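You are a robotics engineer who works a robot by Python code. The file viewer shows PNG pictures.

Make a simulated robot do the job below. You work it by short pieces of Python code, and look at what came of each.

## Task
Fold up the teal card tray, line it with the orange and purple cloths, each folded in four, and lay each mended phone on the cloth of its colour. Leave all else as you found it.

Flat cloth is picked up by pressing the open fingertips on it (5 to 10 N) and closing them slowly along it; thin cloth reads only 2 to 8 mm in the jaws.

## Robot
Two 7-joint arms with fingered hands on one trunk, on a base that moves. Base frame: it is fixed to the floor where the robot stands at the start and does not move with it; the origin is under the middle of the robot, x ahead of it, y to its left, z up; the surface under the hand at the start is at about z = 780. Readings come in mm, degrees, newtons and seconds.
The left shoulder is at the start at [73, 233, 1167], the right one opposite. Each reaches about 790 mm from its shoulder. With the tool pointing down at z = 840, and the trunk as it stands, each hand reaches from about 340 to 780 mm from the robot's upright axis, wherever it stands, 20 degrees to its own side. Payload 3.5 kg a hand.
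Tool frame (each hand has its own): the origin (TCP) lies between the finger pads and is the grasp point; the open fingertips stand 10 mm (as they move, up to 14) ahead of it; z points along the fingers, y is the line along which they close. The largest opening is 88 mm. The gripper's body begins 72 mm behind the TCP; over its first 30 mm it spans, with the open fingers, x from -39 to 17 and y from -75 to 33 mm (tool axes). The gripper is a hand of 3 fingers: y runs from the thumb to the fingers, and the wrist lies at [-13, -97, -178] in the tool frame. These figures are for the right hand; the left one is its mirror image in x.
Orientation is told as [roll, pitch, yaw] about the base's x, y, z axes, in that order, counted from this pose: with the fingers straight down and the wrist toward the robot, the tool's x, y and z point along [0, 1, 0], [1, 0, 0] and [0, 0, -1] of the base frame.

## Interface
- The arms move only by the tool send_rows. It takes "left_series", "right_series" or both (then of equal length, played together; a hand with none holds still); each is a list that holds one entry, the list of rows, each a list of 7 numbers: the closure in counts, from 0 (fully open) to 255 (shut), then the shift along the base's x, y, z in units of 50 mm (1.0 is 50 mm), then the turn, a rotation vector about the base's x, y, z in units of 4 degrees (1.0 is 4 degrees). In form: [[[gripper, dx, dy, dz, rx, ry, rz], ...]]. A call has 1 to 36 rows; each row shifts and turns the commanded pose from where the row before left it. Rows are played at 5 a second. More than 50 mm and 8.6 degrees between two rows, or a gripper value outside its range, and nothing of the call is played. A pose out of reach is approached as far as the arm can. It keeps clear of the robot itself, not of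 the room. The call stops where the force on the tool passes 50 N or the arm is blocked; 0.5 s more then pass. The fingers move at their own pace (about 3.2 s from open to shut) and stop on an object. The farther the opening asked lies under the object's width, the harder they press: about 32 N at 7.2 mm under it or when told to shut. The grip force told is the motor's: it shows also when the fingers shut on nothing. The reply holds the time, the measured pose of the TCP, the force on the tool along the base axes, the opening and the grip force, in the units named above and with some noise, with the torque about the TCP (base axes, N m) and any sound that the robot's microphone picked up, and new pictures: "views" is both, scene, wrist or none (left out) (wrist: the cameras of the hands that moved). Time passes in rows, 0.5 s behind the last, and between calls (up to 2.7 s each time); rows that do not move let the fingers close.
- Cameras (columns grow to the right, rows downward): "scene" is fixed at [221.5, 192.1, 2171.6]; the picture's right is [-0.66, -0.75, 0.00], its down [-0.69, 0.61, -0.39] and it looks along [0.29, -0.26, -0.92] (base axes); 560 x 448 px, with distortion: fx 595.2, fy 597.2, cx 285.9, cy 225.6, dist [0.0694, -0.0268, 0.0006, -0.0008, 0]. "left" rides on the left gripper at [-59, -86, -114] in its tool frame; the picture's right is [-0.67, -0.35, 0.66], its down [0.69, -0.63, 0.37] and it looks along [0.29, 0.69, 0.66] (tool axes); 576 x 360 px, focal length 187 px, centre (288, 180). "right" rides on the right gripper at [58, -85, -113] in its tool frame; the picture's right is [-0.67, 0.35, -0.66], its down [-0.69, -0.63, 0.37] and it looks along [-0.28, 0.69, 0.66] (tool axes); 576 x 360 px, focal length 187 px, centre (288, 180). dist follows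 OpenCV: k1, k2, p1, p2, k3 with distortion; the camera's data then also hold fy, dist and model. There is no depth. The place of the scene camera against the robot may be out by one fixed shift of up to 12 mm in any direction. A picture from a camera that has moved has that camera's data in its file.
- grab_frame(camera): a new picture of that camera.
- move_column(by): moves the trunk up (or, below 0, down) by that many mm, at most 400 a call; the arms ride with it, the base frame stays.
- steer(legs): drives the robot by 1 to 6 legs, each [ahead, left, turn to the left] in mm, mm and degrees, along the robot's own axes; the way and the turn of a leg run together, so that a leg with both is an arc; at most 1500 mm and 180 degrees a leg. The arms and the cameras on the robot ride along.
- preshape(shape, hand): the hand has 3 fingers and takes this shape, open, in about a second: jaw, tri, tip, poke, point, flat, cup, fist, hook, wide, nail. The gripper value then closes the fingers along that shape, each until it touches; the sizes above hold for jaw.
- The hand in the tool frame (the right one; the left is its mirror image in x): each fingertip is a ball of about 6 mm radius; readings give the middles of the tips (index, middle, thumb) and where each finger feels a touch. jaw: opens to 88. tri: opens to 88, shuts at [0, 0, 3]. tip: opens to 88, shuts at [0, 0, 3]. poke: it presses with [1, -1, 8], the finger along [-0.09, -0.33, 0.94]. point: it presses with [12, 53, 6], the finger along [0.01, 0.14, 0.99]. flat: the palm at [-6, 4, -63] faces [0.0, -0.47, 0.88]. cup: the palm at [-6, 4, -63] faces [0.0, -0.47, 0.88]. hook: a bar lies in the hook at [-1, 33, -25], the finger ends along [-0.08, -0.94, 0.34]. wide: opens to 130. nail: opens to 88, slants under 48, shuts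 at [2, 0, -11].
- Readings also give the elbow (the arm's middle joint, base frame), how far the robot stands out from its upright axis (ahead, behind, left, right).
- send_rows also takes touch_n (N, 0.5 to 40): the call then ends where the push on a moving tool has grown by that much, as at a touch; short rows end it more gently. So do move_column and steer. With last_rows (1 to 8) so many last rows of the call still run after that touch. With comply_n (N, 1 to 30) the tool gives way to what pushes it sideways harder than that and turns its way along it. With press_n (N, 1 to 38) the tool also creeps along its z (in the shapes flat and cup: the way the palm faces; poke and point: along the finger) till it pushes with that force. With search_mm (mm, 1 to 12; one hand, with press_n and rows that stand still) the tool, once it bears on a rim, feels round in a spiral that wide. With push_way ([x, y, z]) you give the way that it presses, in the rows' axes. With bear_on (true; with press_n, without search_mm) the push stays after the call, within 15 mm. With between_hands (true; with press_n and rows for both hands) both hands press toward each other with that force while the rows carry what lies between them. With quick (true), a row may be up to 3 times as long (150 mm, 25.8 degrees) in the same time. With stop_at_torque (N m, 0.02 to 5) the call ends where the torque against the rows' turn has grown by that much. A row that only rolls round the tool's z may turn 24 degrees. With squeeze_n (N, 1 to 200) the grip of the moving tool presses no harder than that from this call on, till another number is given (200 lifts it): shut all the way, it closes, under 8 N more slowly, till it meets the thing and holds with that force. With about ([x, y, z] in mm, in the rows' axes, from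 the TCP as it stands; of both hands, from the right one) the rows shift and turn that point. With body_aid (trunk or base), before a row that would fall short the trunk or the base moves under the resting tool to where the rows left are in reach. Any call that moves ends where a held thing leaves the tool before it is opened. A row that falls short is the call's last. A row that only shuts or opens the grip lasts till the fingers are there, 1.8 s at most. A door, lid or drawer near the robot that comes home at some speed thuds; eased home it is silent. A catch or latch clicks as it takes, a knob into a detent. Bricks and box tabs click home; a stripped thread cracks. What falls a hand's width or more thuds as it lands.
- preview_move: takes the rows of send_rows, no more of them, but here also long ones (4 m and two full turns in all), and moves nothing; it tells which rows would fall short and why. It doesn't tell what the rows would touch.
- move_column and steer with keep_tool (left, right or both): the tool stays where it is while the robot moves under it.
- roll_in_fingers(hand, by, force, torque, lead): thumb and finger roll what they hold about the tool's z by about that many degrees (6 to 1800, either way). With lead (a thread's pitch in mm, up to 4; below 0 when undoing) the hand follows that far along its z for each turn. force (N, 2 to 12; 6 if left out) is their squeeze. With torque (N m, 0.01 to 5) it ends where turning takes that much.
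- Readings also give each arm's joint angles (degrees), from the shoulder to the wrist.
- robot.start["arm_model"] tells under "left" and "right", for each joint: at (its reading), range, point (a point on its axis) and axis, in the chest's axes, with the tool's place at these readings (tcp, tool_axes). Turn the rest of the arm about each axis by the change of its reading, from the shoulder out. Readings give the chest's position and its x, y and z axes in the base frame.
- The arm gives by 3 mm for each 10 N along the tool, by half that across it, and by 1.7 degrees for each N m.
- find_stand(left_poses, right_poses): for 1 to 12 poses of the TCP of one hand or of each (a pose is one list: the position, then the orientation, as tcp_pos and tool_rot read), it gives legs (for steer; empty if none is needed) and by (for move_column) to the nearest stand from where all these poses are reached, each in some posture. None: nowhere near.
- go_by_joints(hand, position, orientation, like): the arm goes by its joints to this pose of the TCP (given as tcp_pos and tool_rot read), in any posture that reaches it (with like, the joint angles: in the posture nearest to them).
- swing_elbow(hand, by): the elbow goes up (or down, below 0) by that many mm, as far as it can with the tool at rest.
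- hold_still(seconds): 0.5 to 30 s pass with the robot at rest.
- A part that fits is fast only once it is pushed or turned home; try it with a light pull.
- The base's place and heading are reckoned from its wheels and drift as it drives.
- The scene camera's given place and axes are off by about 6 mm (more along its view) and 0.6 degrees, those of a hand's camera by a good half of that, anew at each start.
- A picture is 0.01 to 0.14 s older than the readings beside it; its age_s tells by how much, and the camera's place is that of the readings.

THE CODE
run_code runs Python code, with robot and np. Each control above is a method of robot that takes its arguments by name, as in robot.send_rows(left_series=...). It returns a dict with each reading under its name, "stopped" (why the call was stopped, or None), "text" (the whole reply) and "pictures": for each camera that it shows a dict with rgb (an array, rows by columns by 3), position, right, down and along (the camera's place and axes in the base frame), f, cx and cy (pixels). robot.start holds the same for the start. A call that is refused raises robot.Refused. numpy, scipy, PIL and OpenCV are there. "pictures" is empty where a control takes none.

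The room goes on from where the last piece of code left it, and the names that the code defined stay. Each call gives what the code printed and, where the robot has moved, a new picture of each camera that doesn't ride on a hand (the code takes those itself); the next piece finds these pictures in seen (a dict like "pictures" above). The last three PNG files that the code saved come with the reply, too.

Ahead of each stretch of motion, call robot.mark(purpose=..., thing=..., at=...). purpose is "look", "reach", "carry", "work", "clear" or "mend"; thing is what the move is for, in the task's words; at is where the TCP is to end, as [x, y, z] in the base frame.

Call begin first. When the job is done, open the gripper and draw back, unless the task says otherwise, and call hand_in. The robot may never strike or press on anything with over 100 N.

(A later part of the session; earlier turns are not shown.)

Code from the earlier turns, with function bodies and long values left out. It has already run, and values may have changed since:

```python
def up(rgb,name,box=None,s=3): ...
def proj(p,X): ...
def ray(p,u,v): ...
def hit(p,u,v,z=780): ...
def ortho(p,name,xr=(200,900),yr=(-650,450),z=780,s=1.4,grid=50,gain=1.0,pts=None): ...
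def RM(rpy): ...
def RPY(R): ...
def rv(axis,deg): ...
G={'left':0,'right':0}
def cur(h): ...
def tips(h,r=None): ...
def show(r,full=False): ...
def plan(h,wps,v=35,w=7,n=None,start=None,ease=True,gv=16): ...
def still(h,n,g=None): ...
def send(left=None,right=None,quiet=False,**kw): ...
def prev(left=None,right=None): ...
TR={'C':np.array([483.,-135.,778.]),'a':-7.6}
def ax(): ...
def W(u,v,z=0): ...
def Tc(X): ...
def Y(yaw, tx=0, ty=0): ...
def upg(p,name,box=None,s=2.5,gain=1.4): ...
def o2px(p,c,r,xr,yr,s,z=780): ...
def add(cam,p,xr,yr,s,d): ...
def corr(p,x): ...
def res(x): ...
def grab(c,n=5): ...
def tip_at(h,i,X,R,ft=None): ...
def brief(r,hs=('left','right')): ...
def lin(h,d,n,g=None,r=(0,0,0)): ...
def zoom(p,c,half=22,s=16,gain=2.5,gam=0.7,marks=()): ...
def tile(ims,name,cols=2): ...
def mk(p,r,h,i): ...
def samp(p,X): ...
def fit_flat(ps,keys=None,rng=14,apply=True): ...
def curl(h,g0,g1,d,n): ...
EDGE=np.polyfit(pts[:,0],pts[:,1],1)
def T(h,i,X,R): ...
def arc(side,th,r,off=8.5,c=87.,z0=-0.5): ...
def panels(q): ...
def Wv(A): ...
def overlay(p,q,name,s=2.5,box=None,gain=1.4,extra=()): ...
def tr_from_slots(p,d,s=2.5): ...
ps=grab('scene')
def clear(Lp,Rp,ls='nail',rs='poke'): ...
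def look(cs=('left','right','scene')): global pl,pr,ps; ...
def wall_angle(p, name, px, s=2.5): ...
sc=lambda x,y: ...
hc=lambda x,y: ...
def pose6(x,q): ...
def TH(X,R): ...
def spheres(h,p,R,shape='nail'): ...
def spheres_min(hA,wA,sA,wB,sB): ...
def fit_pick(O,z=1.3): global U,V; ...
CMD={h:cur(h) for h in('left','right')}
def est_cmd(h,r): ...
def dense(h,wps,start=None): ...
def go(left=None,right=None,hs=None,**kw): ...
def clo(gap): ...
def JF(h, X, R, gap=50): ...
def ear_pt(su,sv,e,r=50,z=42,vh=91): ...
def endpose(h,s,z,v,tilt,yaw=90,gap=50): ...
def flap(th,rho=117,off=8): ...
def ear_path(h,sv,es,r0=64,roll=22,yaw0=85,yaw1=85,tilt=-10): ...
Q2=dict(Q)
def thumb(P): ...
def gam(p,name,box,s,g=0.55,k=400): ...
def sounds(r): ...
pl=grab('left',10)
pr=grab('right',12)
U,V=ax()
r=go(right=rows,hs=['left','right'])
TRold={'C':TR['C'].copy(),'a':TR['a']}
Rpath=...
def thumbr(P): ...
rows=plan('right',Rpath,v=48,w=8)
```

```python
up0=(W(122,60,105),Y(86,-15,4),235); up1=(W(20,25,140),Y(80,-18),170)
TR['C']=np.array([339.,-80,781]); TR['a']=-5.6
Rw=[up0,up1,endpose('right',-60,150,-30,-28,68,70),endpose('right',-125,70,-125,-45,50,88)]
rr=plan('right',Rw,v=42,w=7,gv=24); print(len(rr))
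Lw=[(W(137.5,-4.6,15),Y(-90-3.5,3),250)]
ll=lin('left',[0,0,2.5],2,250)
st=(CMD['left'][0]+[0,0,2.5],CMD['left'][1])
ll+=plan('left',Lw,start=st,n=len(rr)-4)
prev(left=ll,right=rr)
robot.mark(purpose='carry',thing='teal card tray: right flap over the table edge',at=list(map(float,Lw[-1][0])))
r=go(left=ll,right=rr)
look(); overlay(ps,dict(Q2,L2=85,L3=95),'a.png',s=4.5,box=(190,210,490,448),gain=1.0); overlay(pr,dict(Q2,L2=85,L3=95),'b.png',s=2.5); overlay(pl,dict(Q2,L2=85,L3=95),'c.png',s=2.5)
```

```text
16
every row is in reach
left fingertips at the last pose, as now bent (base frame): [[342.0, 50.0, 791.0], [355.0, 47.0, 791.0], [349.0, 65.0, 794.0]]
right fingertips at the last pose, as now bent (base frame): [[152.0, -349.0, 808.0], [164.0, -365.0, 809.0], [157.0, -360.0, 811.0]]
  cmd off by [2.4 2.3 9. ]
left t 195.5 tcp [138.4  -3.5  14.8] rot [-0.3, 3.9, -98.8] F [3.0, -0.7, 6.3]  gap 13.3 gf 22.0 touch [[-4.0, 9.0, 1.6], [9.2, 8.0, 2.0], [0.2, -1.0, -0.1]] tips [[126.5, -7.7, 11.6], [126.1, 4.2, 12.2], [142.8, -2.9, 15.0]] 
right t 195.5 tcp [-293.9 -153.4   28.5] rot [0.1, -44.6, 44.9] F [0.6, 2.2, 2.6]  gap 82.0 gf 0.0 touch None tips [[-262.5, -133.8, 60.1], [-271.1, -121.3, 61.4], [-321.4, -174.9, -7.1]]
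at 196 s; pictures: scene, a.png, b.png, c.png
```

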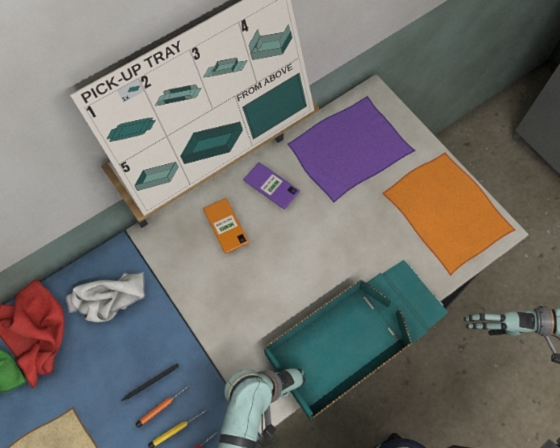

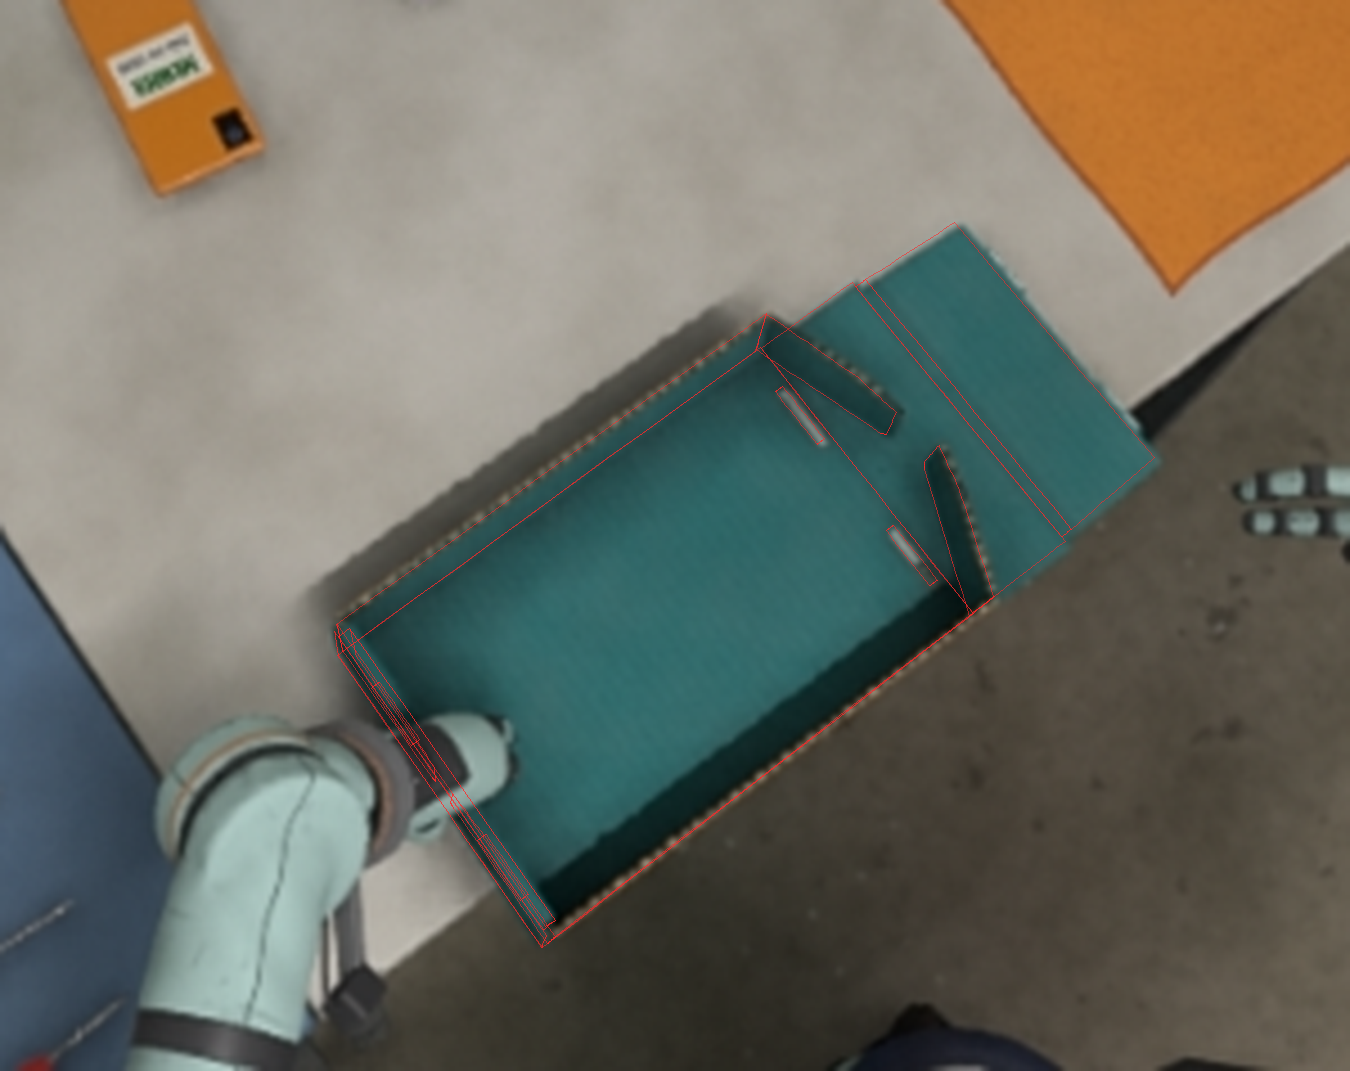

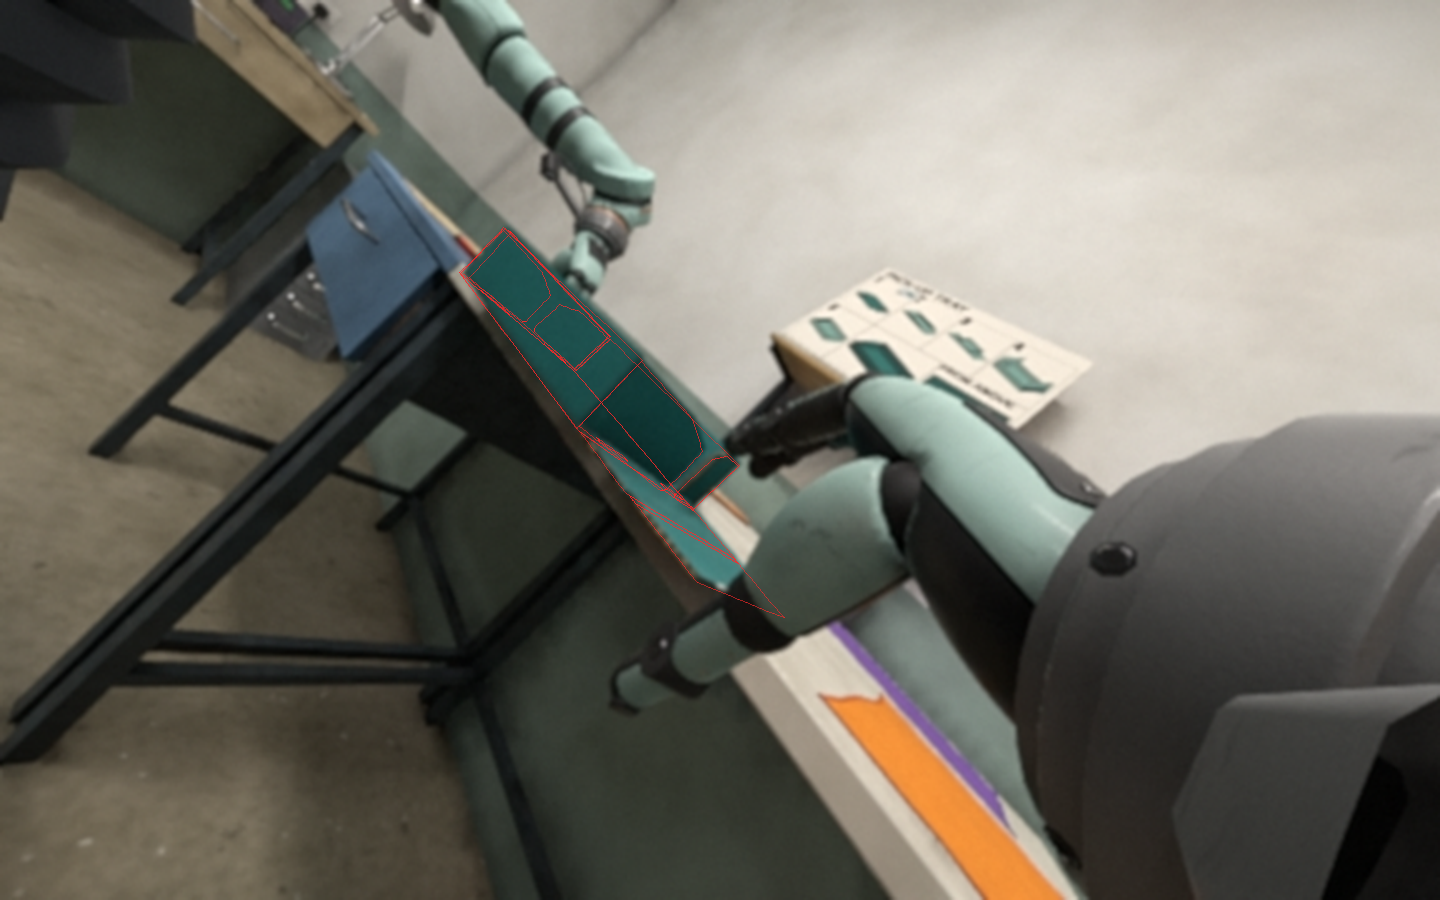

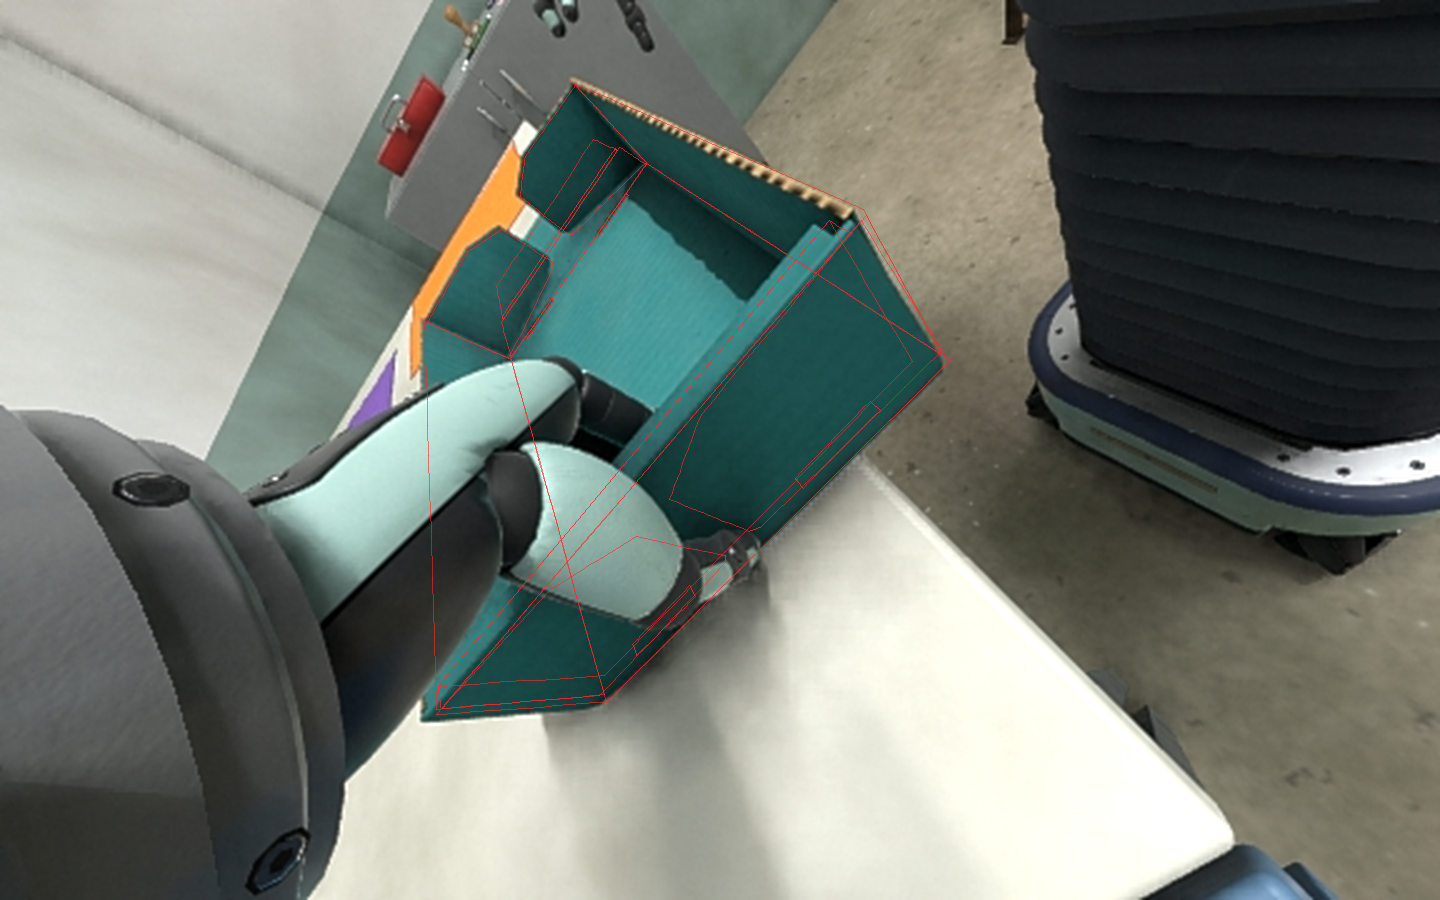

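```python
g50=clo(50)
Rw=[endpose('right',-116,42,-60,-45,50,86),endpose('right',-112,18,-28,-45,50,86),endpose('right',-112,3.5,-26,-45,50,86)]
Lw=[(W(136,-4,22),Y(-92,2),clo(36)),(W(133,-4,88),Y(-88,0),g50),(W(0,0,125),Y(-45,0),g50),(W(-165,0,108),Y(-3,-2,-3),g50),(W(-184,0,70),Y(0,-2,-2),g50)]
for w in Lw[2:]+[(W(-184,0,20),Y(0,-2,-2),g50)]: print(clear(w,Rw[-1],'open','open'))
ll=still('left',1,clo(22))+still('left',1,clo(34))+plan('left',Lw,v=42,w=7.5,gv=255); print(len(ll))
rr=still('right',3,G['right'])+plan('right',Rw,v=14,w=5); print(len(rr))
prev(left=ll,right=rr)
Lx=[(W(-182,0,24),Y(0,-2,-3),g50),(W(-150,0,17),Y(0,-2,-10),g50),(W(-131,0,14),Y(0,-2,-17),g50)]
prev(left=ll+plan('left',Lx,start=Lw[-1][:2]))
```

```text
(np.float64(228.5), (9, 9))
(np.float64(107.1), (12, 10))
(np.float64(67.8), (12, 10))
(np.float64(51.3), (12, 9))
19
15
left hand would fall short: row 18, 19 (row 18: the arm would meet the robot's body; short by 26.0 mm and 2.0 degrees; no clear posture reaches the last pose from here; it does with the base 0.0 mm ahead and -100.0 to the left; it does with the tool turned by [-15.0, 1.0, 0.0] degrees about the base axes; with body_aid the robot looks for a place from which the rows are in reach)
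left fingertips at the last pose, as now bent (base frame): [[333.0, -266.0, 847.0], [334.0, -253.0, 847.0], [317.0, -260.0, 849.0]]
right fingertips at the last pose, as now bent (base frame): [[282.0, -323.0, 784.0], [294.0, -333.0, 786.0], [235.0, -376.0, 716.0]]
left hand would fall short: row 18, 19, 29 (row 18: the arm would meet the robot's body; short by 26.0 mm and 2.0 degrees; another posture of the arm reaches the last pose; with body_aid the robot looks for a place from which the rows are in reach)
left fingertips at the last pose, as now bent (base frame): [[338.0, -214.0, 793.0], [339.0, -201.0, 789.0], [323.0, -208.0, 793.0]]
at 196 s; pictures: scene
```

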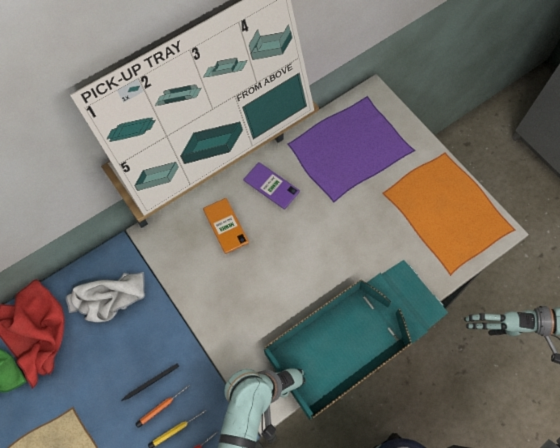

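```python
for yaw,tx,ty in[(0,-2,-16),(-8,-2,-15),(-12,-2,-12)]:
    Lw=[(W(136,-4,22),Y(-92,2),clo(36)),(W(133,-4,88),Y(-88,0),g50),(W(0,0,120),Y(-48,0,-6),g50),(W(-165,0,100),Y(yaw-4,tx,ty),g50),(W(-187,0,70),Y(yaw,tx,ty),g50)]
    ll=still('left',1,clo(22))+still('left',1,clo(34))+plan('left',Lw,v=42,w=7.5,gv=255)
    Lx=[(W(-187,0,26),Y(yaw,tx,ty),g50),(W(-160,0,17),Y(yaw,tx,ty),g50),(W(-131,0,14),Y(yaw,-2,-17),g50)]
    print(yaw,tx,ty); prev(left=ll+plan('left',Lx,start=Lw[-1][:2]))
```

```text
0 -2 -16
left hand would fall short: row 28, 29 (row 28: the arm would meet the robot's body; short by 7.0 mm and 0.0 degrees; another posture of the arm reaches the last pose; with body_aid the robot looks for a place from which the rows are in reach)
left fingertips at the last pose, as now bent (base frame): [[338.0, -214.0, 793.0], [339.0, -201.0, 789.0], [322.0, -208.0, 793.0]]
-8 -2 -15
every row is in reach
left fingertips at the last pose, as now bent (base frame): [[337.0, -215.0, 793.0], [340.0, -203.0, 789.0], [322.0, -207.0, 793.0]]
-12 -2 -12
every row is in reach
left fingertips at the last pose, as now bent (base frame): [[337.0, -216.0, 792.0], [340.0, -204.0, 789.0], [323.0, -207.0, 793.0]]
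at 196 s; pictures: scene
```

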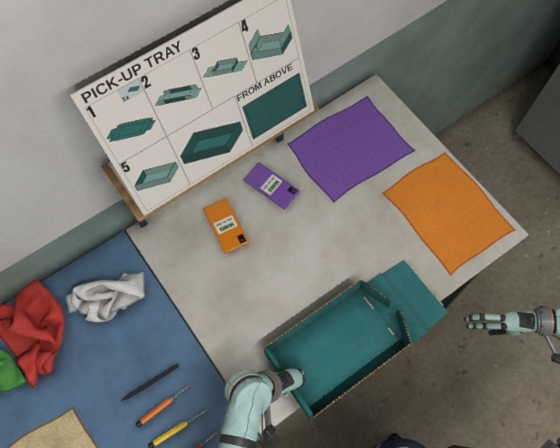

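```python
yaw,tx,ty=-8,-2,-15
Lw=[(W(136,-4,22),Y(-92,2),clo(36)),(W(133,-4,88),Y(-88,0),g50),(W(0,0,120),Y(-48,0,-6),g50),(W(-165,0,100),Y(yaw-4,tx,ty),g50),(W(-187,0,74),Y(yaw,tx,ty),g50)]
ll=still('left',1,clo(22))+still('left',1,clo(34))+plan('left',Lw,v=42,w=7.5,gv=255)
for q in ll[2:]: q[0]=min(q[0],clo(34))
rr=still('right',3,G['right'])+plan('right',Rw,v=14,w=5)
robot.mark(purpose='reach',thing='teal card tray: right ears',at=list(map(float,Lw[-1][0])))
r=go(left=ll,right=rr); print(sounds(r))
Q2.update(L2=85,L3=95)
look(); overlay(ps,Q2,'a.png',s=4.5,box=(190,210,490,448),gain=1.0); overlay(pr,Q2,'b.png',s=2.5); overlay(pl,Q2,'c.png',s=2.5)
```

```text
cmd off by [-2.2  0.3  2.5]
left t 202.2 tcp [-184.8   -0.3   71.5] rot [-15.1, -1.2, -13.9] F [1.5, 1.7, 0.0]  gap 48.0 gf 0.1 touch None tips [[-194.4, 29.4, 70.6], [-181.6, 30.6, 65.8], [-181.0, -32.0, 69.5]] 
right t 202.2 tcp [-278.   -51.2  -26.7] rot [0.1, -45.6, 44.1] F [1.4, 1.9, 8.3]  gap 80.5 gf 0.1 touch [[5.2, 45.4, 4.9], [-8.9, 46.6, 5.9], None] tips [[-247.4, -31.4, 5.9], [-256.1, -21.1, 5.3], [-303.4, -73.0, -62.1]] 
[]
at 202 s; pictures: scene, a.png, b.png, c.png
```

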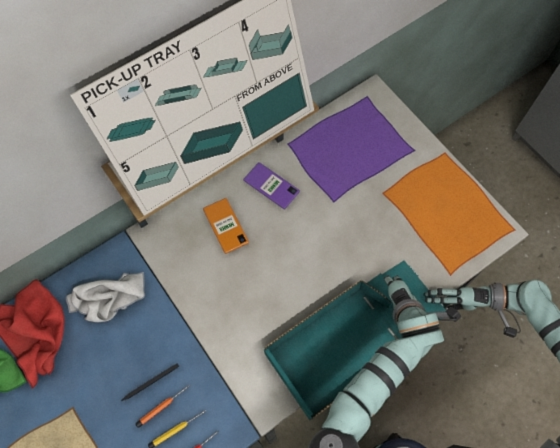

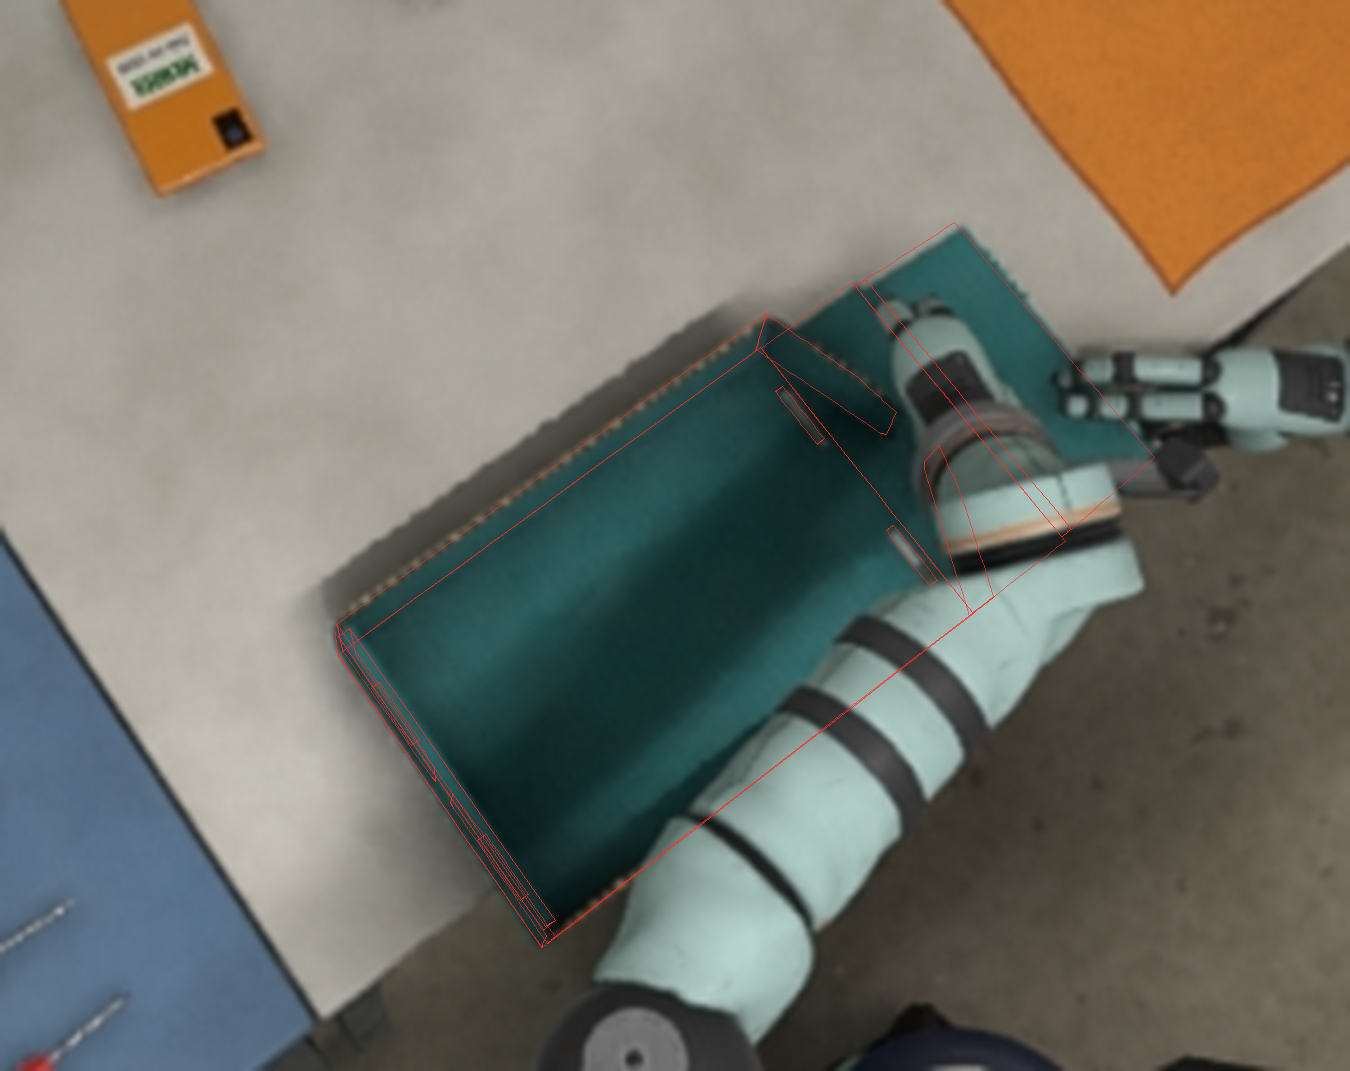

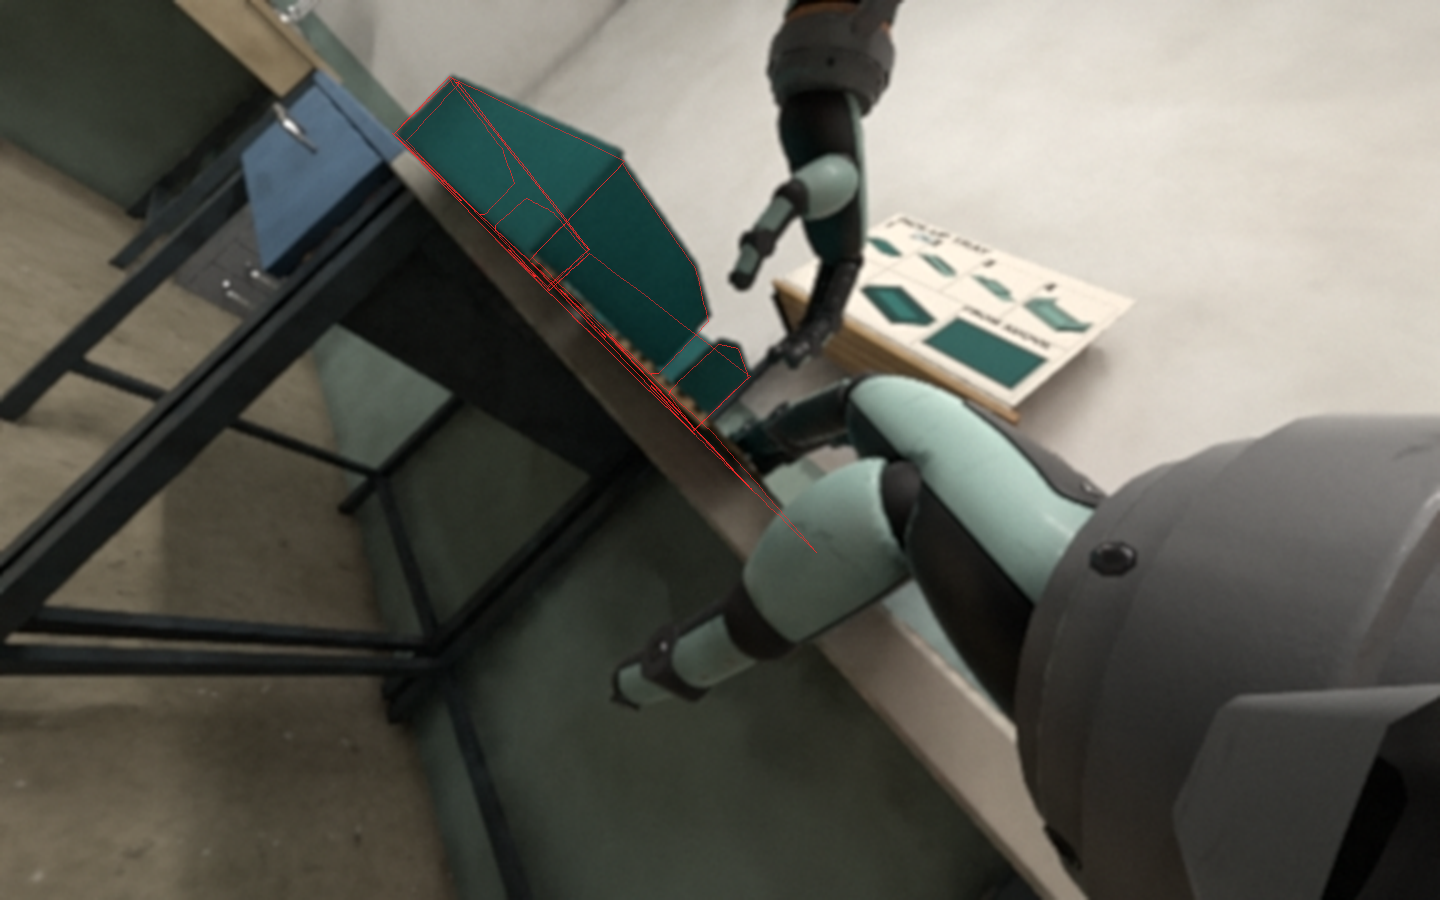

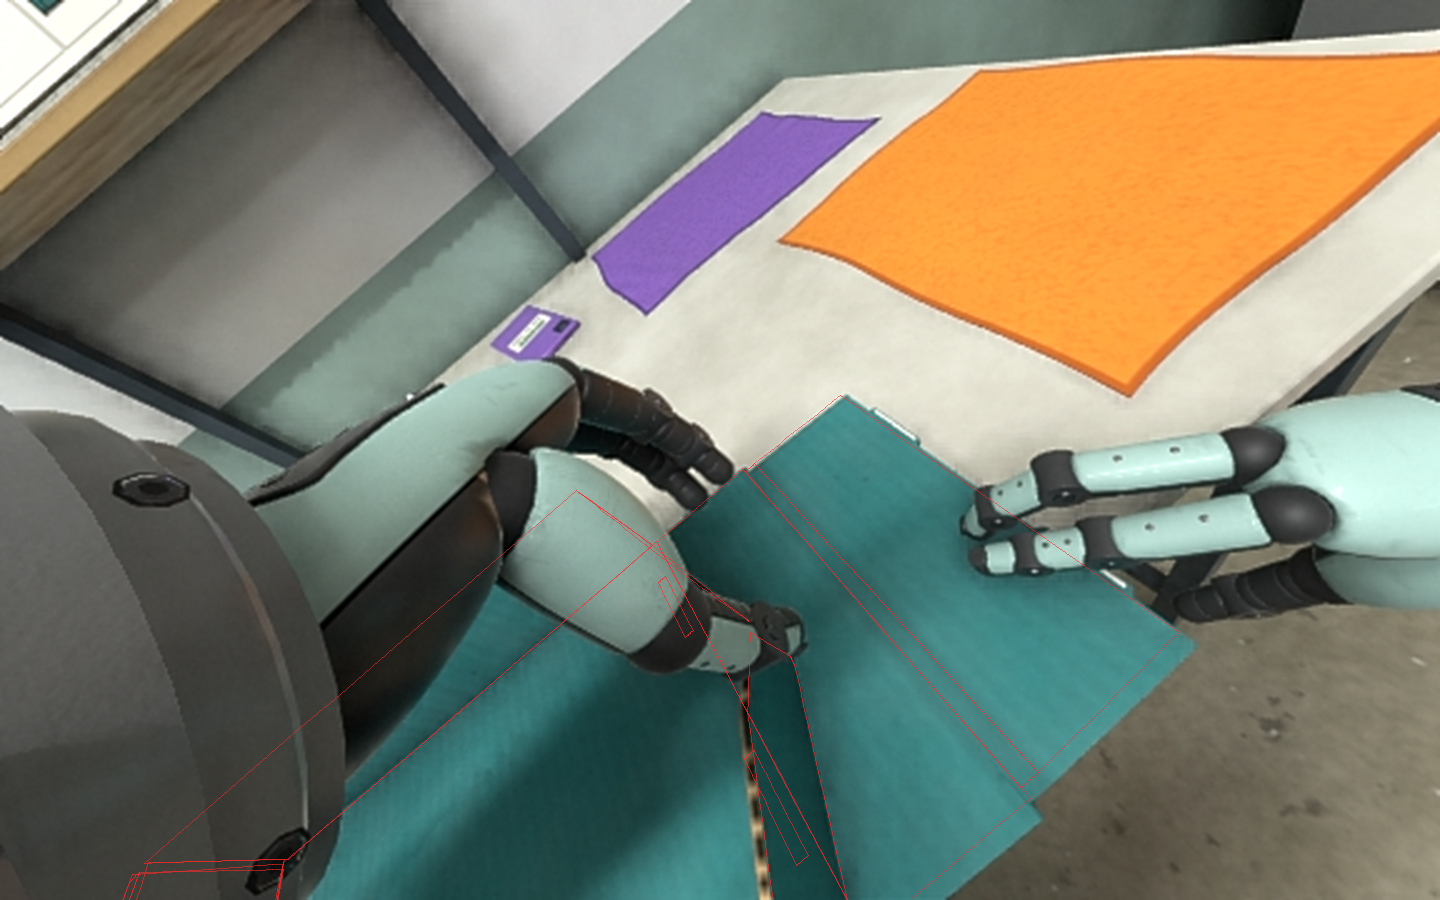

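```python
Lx=[(W(-186,0,30),Y(yaw,tx,ty),g50),(W(-172,0,19),Y(yaw,tx,ty),g50),(W(-135,0,17),Y(yaw,-3,-15),g50),(W(-126,0,13.5),Y(yaw,-3,-15),g50)]
ll=plan('left',Lx,v=13,w=5); ll+=lin('left',[0,0,-5.5],2,g50); print(len(ll)); prev(left=ll)
robot.mark(purpose='work',thing='teal card tray: right ears',at=list(map(float,W(-126,0,10))))
r=go(left=ll,hs=['left','right']); print(sounds(r))
look(); upg(pr,'b.png',s=2.5); overlay(pl,Q2,'c.png',s=2.5)
```

```text
13
every row is in reach
left fingertips at the last pose, as now bent (base frame): [[355.0, -217.0, 789.0], [358.0, -205.0, 785.0], [296.0, -198.0, 786.0]]
left t 205.2 tcp [-124.9    0.2   13.2] rot [-14.9, -2.5, -13.6] F [0.1, 0.8, 14.7]  gap 49.6 gf 0.0 touch [None, [12.6, 29.4, 10.3], [3.6, -34.2, 9.0]] tips [[-134.3, 29.9, 13.0], [-121.5, 30.9, 9.5], [-122.4, -30.9, 9.5]] 
right t 205.2 tcp [-277.7  -51.6  -26.2] rot [0.1, -45.6, 44.1] F [2.3, 1.9, 8.0]  gap 80.8 gf 0.1 touch [[5.2, 45.6, 6.3], [-9.5, 45.9, 5.6], None] tips [[-247.3, -32.1, 6.0], [-256.0, -19.7, 6.6], [-303.1, -73.4, -61.6]] 
[]
at 205 s; pictures: scene, b.png, c.png
```

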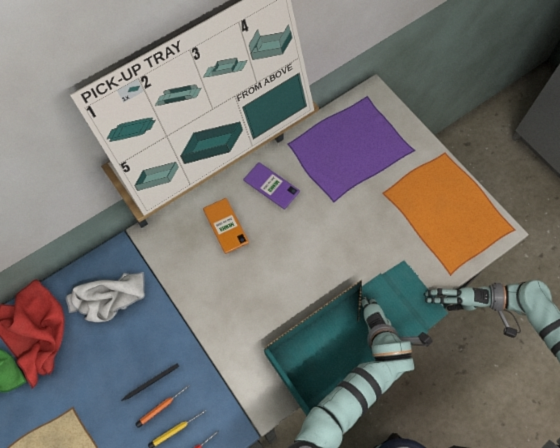

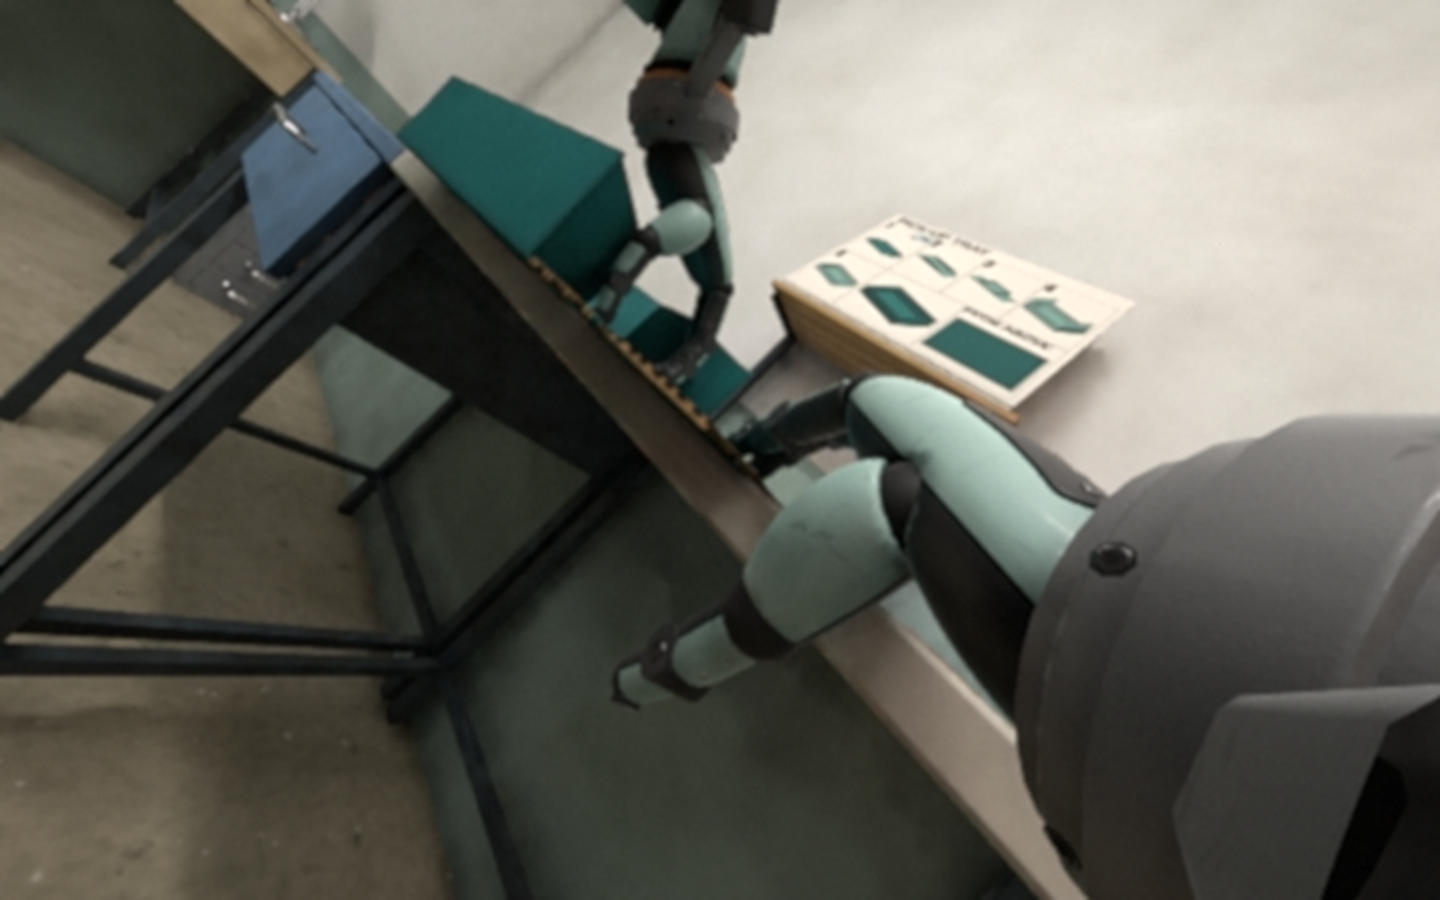

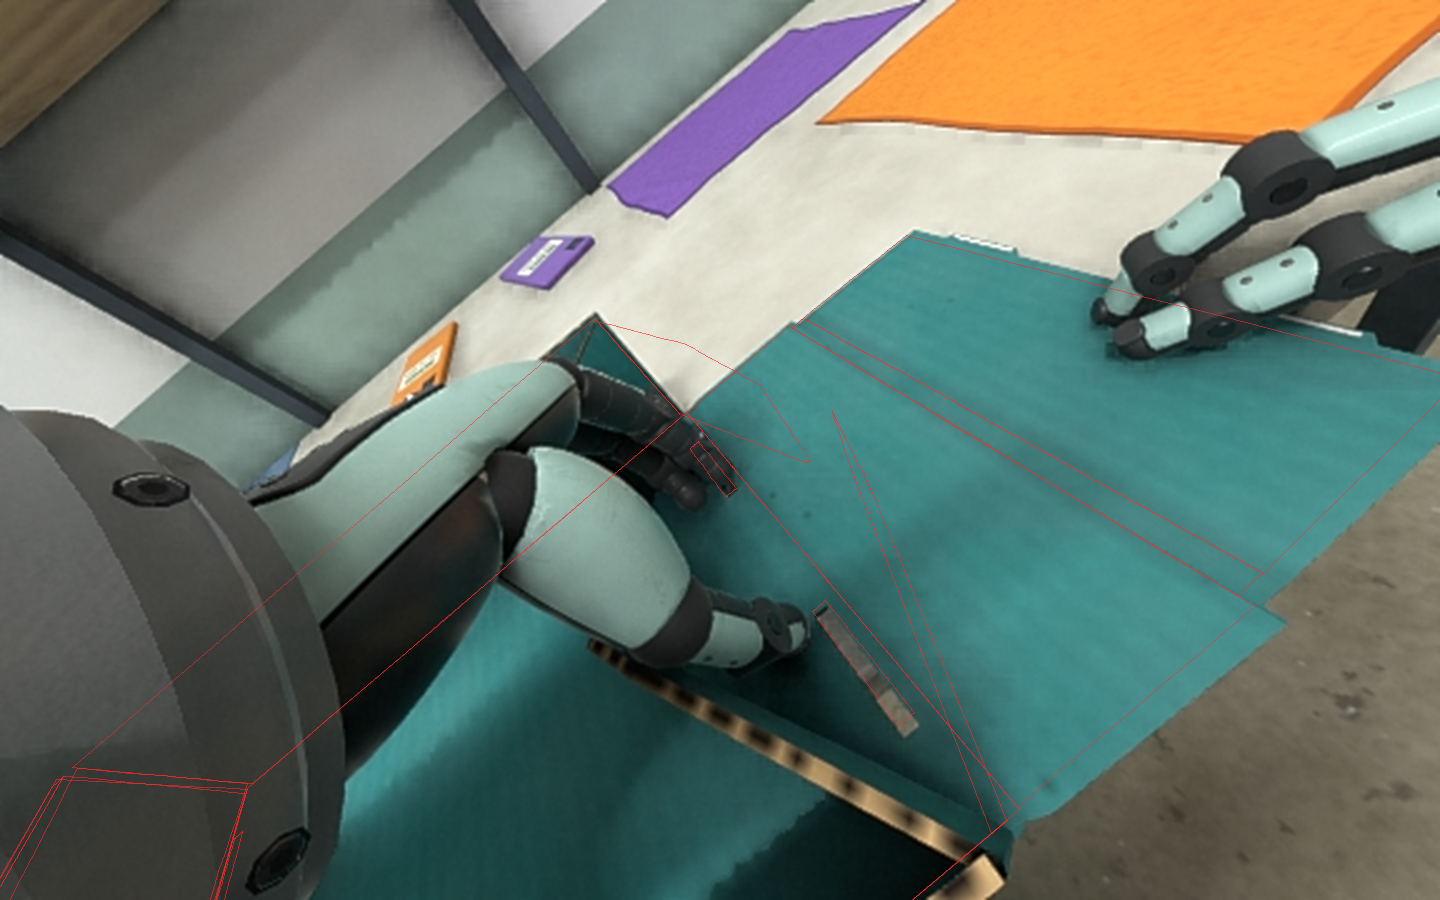

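```python
c,rad=spheres('left',*cur('left'),'none'); X=Tc(c); s_=138.5+X[:,0]
t=np.radians(68); print(np.c_[s_,X[:,1:],rad,s_*np.sin(t)+X[:,2]*np.cos(t)-rad].round(0))
Ra=[endpose('right',-113,16,-34,-46,50,88),endpose('right',-122,16,-92,-52,46,88),endpose('right',-127,-2,-110,-58,43,88),endpose('right',-122,-20,-100,-62,42,88),endpose('right',-113,-19,-72,-62,42,88)]
Rb=[endpose('right',-111,10,-70,-62,42,88),endpose('right',*flap(22,102),-69,-60,42,88),endpose('right',*flap(40,80),-69,-58,42,88),endpose('right',*flap(55,64),-69,-58,44,88),endpose('right',*flap(68,58),-69,-58,46,88)]
for w in Ra+Rb: print(Tc(w[0]).round(0),thumbr(w),clear(cur('left'),w,'open','open'))
ra=plan('right',Ra,v=22,w=5); rb=plan('right',Rb,v=14,w=5,start=Ra[-1][:2]); print(len(ra),len(rb)); prev(right=ra+rb)
```

```text
[[  55.  -48.   97.   28.   59.]
 [  44.    6.   88.   28.   46.]
 [  51.  -21.   96.   28.   55.]
 [  68.  -60.  133.   45.   67.]
 [  86.  -95.  177.   58.   88.]
 [  -1.  -93.  133.   16.   34.]
 [  -1. -106.  146.   24.   30.]
 [  33.  -89.  152.   15.   73.]
 [  26.   25.   74.   20.   32.]]
[-279.  -60.  -17.] [-305.  -81.  -55.] (np.float64(114.9), (12, 9))
[-284. -117.  -21.] [-305. -137.  -62.] (np.float64(130.3), (12, 9))
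[-284. -133.  -42.] [-301. -151.  -86.] (np.float64(141.4), (12, 9))
[-277. -121.  -62.] [-292. -138. -107.] (np.float64(135.5), (12, 9))
[-268.  -93.  -61.] [-283. -110. -106.] (np.float64(119.3), (12, 9))
[-266.  -91.  -32.] [-281. -108.  -77.] (np.float64(114.1), (12, 9))
[-254.  -91.  -11.] [-269. -109.  -55.] (np.float64(102.5), (12, 9))
[-223.  -93.    5.] [-240. -111.  -39.] (np.float64(75.2), (13, 9))
[-201.  -92.    7.] [-218. -110.  -36.] (np.float64(53.9), (13, 9))
[-188.  -91.   10.] [-206. -108.  -33.] (np.float64(41.4), (14, 9))
10 11
every row is in reach
right fingertips at the last pose, as now bent (base frame): [[248.0, -236.0, 830.0], [258.0, -247.0, 831.0], [210.0, -274.0, 749.0]]
at 205 s; pictures: scene
```

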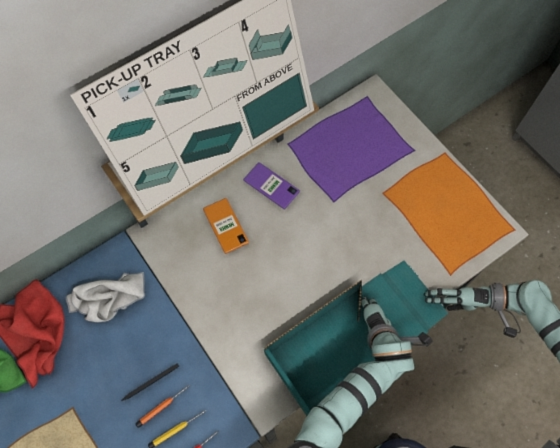

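```python
rows=plan('right',Ra+Rb[:3],v=19,w=5); print(len(rows))
robot.mark(purpose='work',thing='teal card tray: right end flap',at=list(map(float,Rb[2][0])))
r=go(right=rows,hs=['left','right']); print(sounds(r))
Q2.update(R1=38,R2=3,R3=3,eNR=120,eFR=120)
look(); overlay(pr,Q2,'b.png',s=2.5); overlay(pl,Q2,'c.png',s=2.5)
```

```text
15
left t 208.8 tcp [-125.7    0.7   13.5] rot [-14.9, -2.5, -13.4] F [1.7, 1.1, 15.4]  gap 51.1 gf 0.0 touch [None, [13.3, 31.2, 9.5], [5.1, -34.7, 9.3]] tips [[-135.0, 30.4, 13.3], [-122.4, 33.4, 8.2], [-121.8, -30.8, 9.0]] 
right t 208.8 tcp [-223.7  -92.8    4.8] rot [0.3, -58.2, 35.9] F [0.8, 0.7, 0.5]  gap 85.6 gf 0.1 touch [[8.1, 54.4, 3.8], None, None] tips [[-203.2, -74.5, 44.8], [-211.1, -64.4, 46.4], [-240.8, -111.8, -38.8]] 
[]
at 209 s; pictures: scene, b.png, c.png
```

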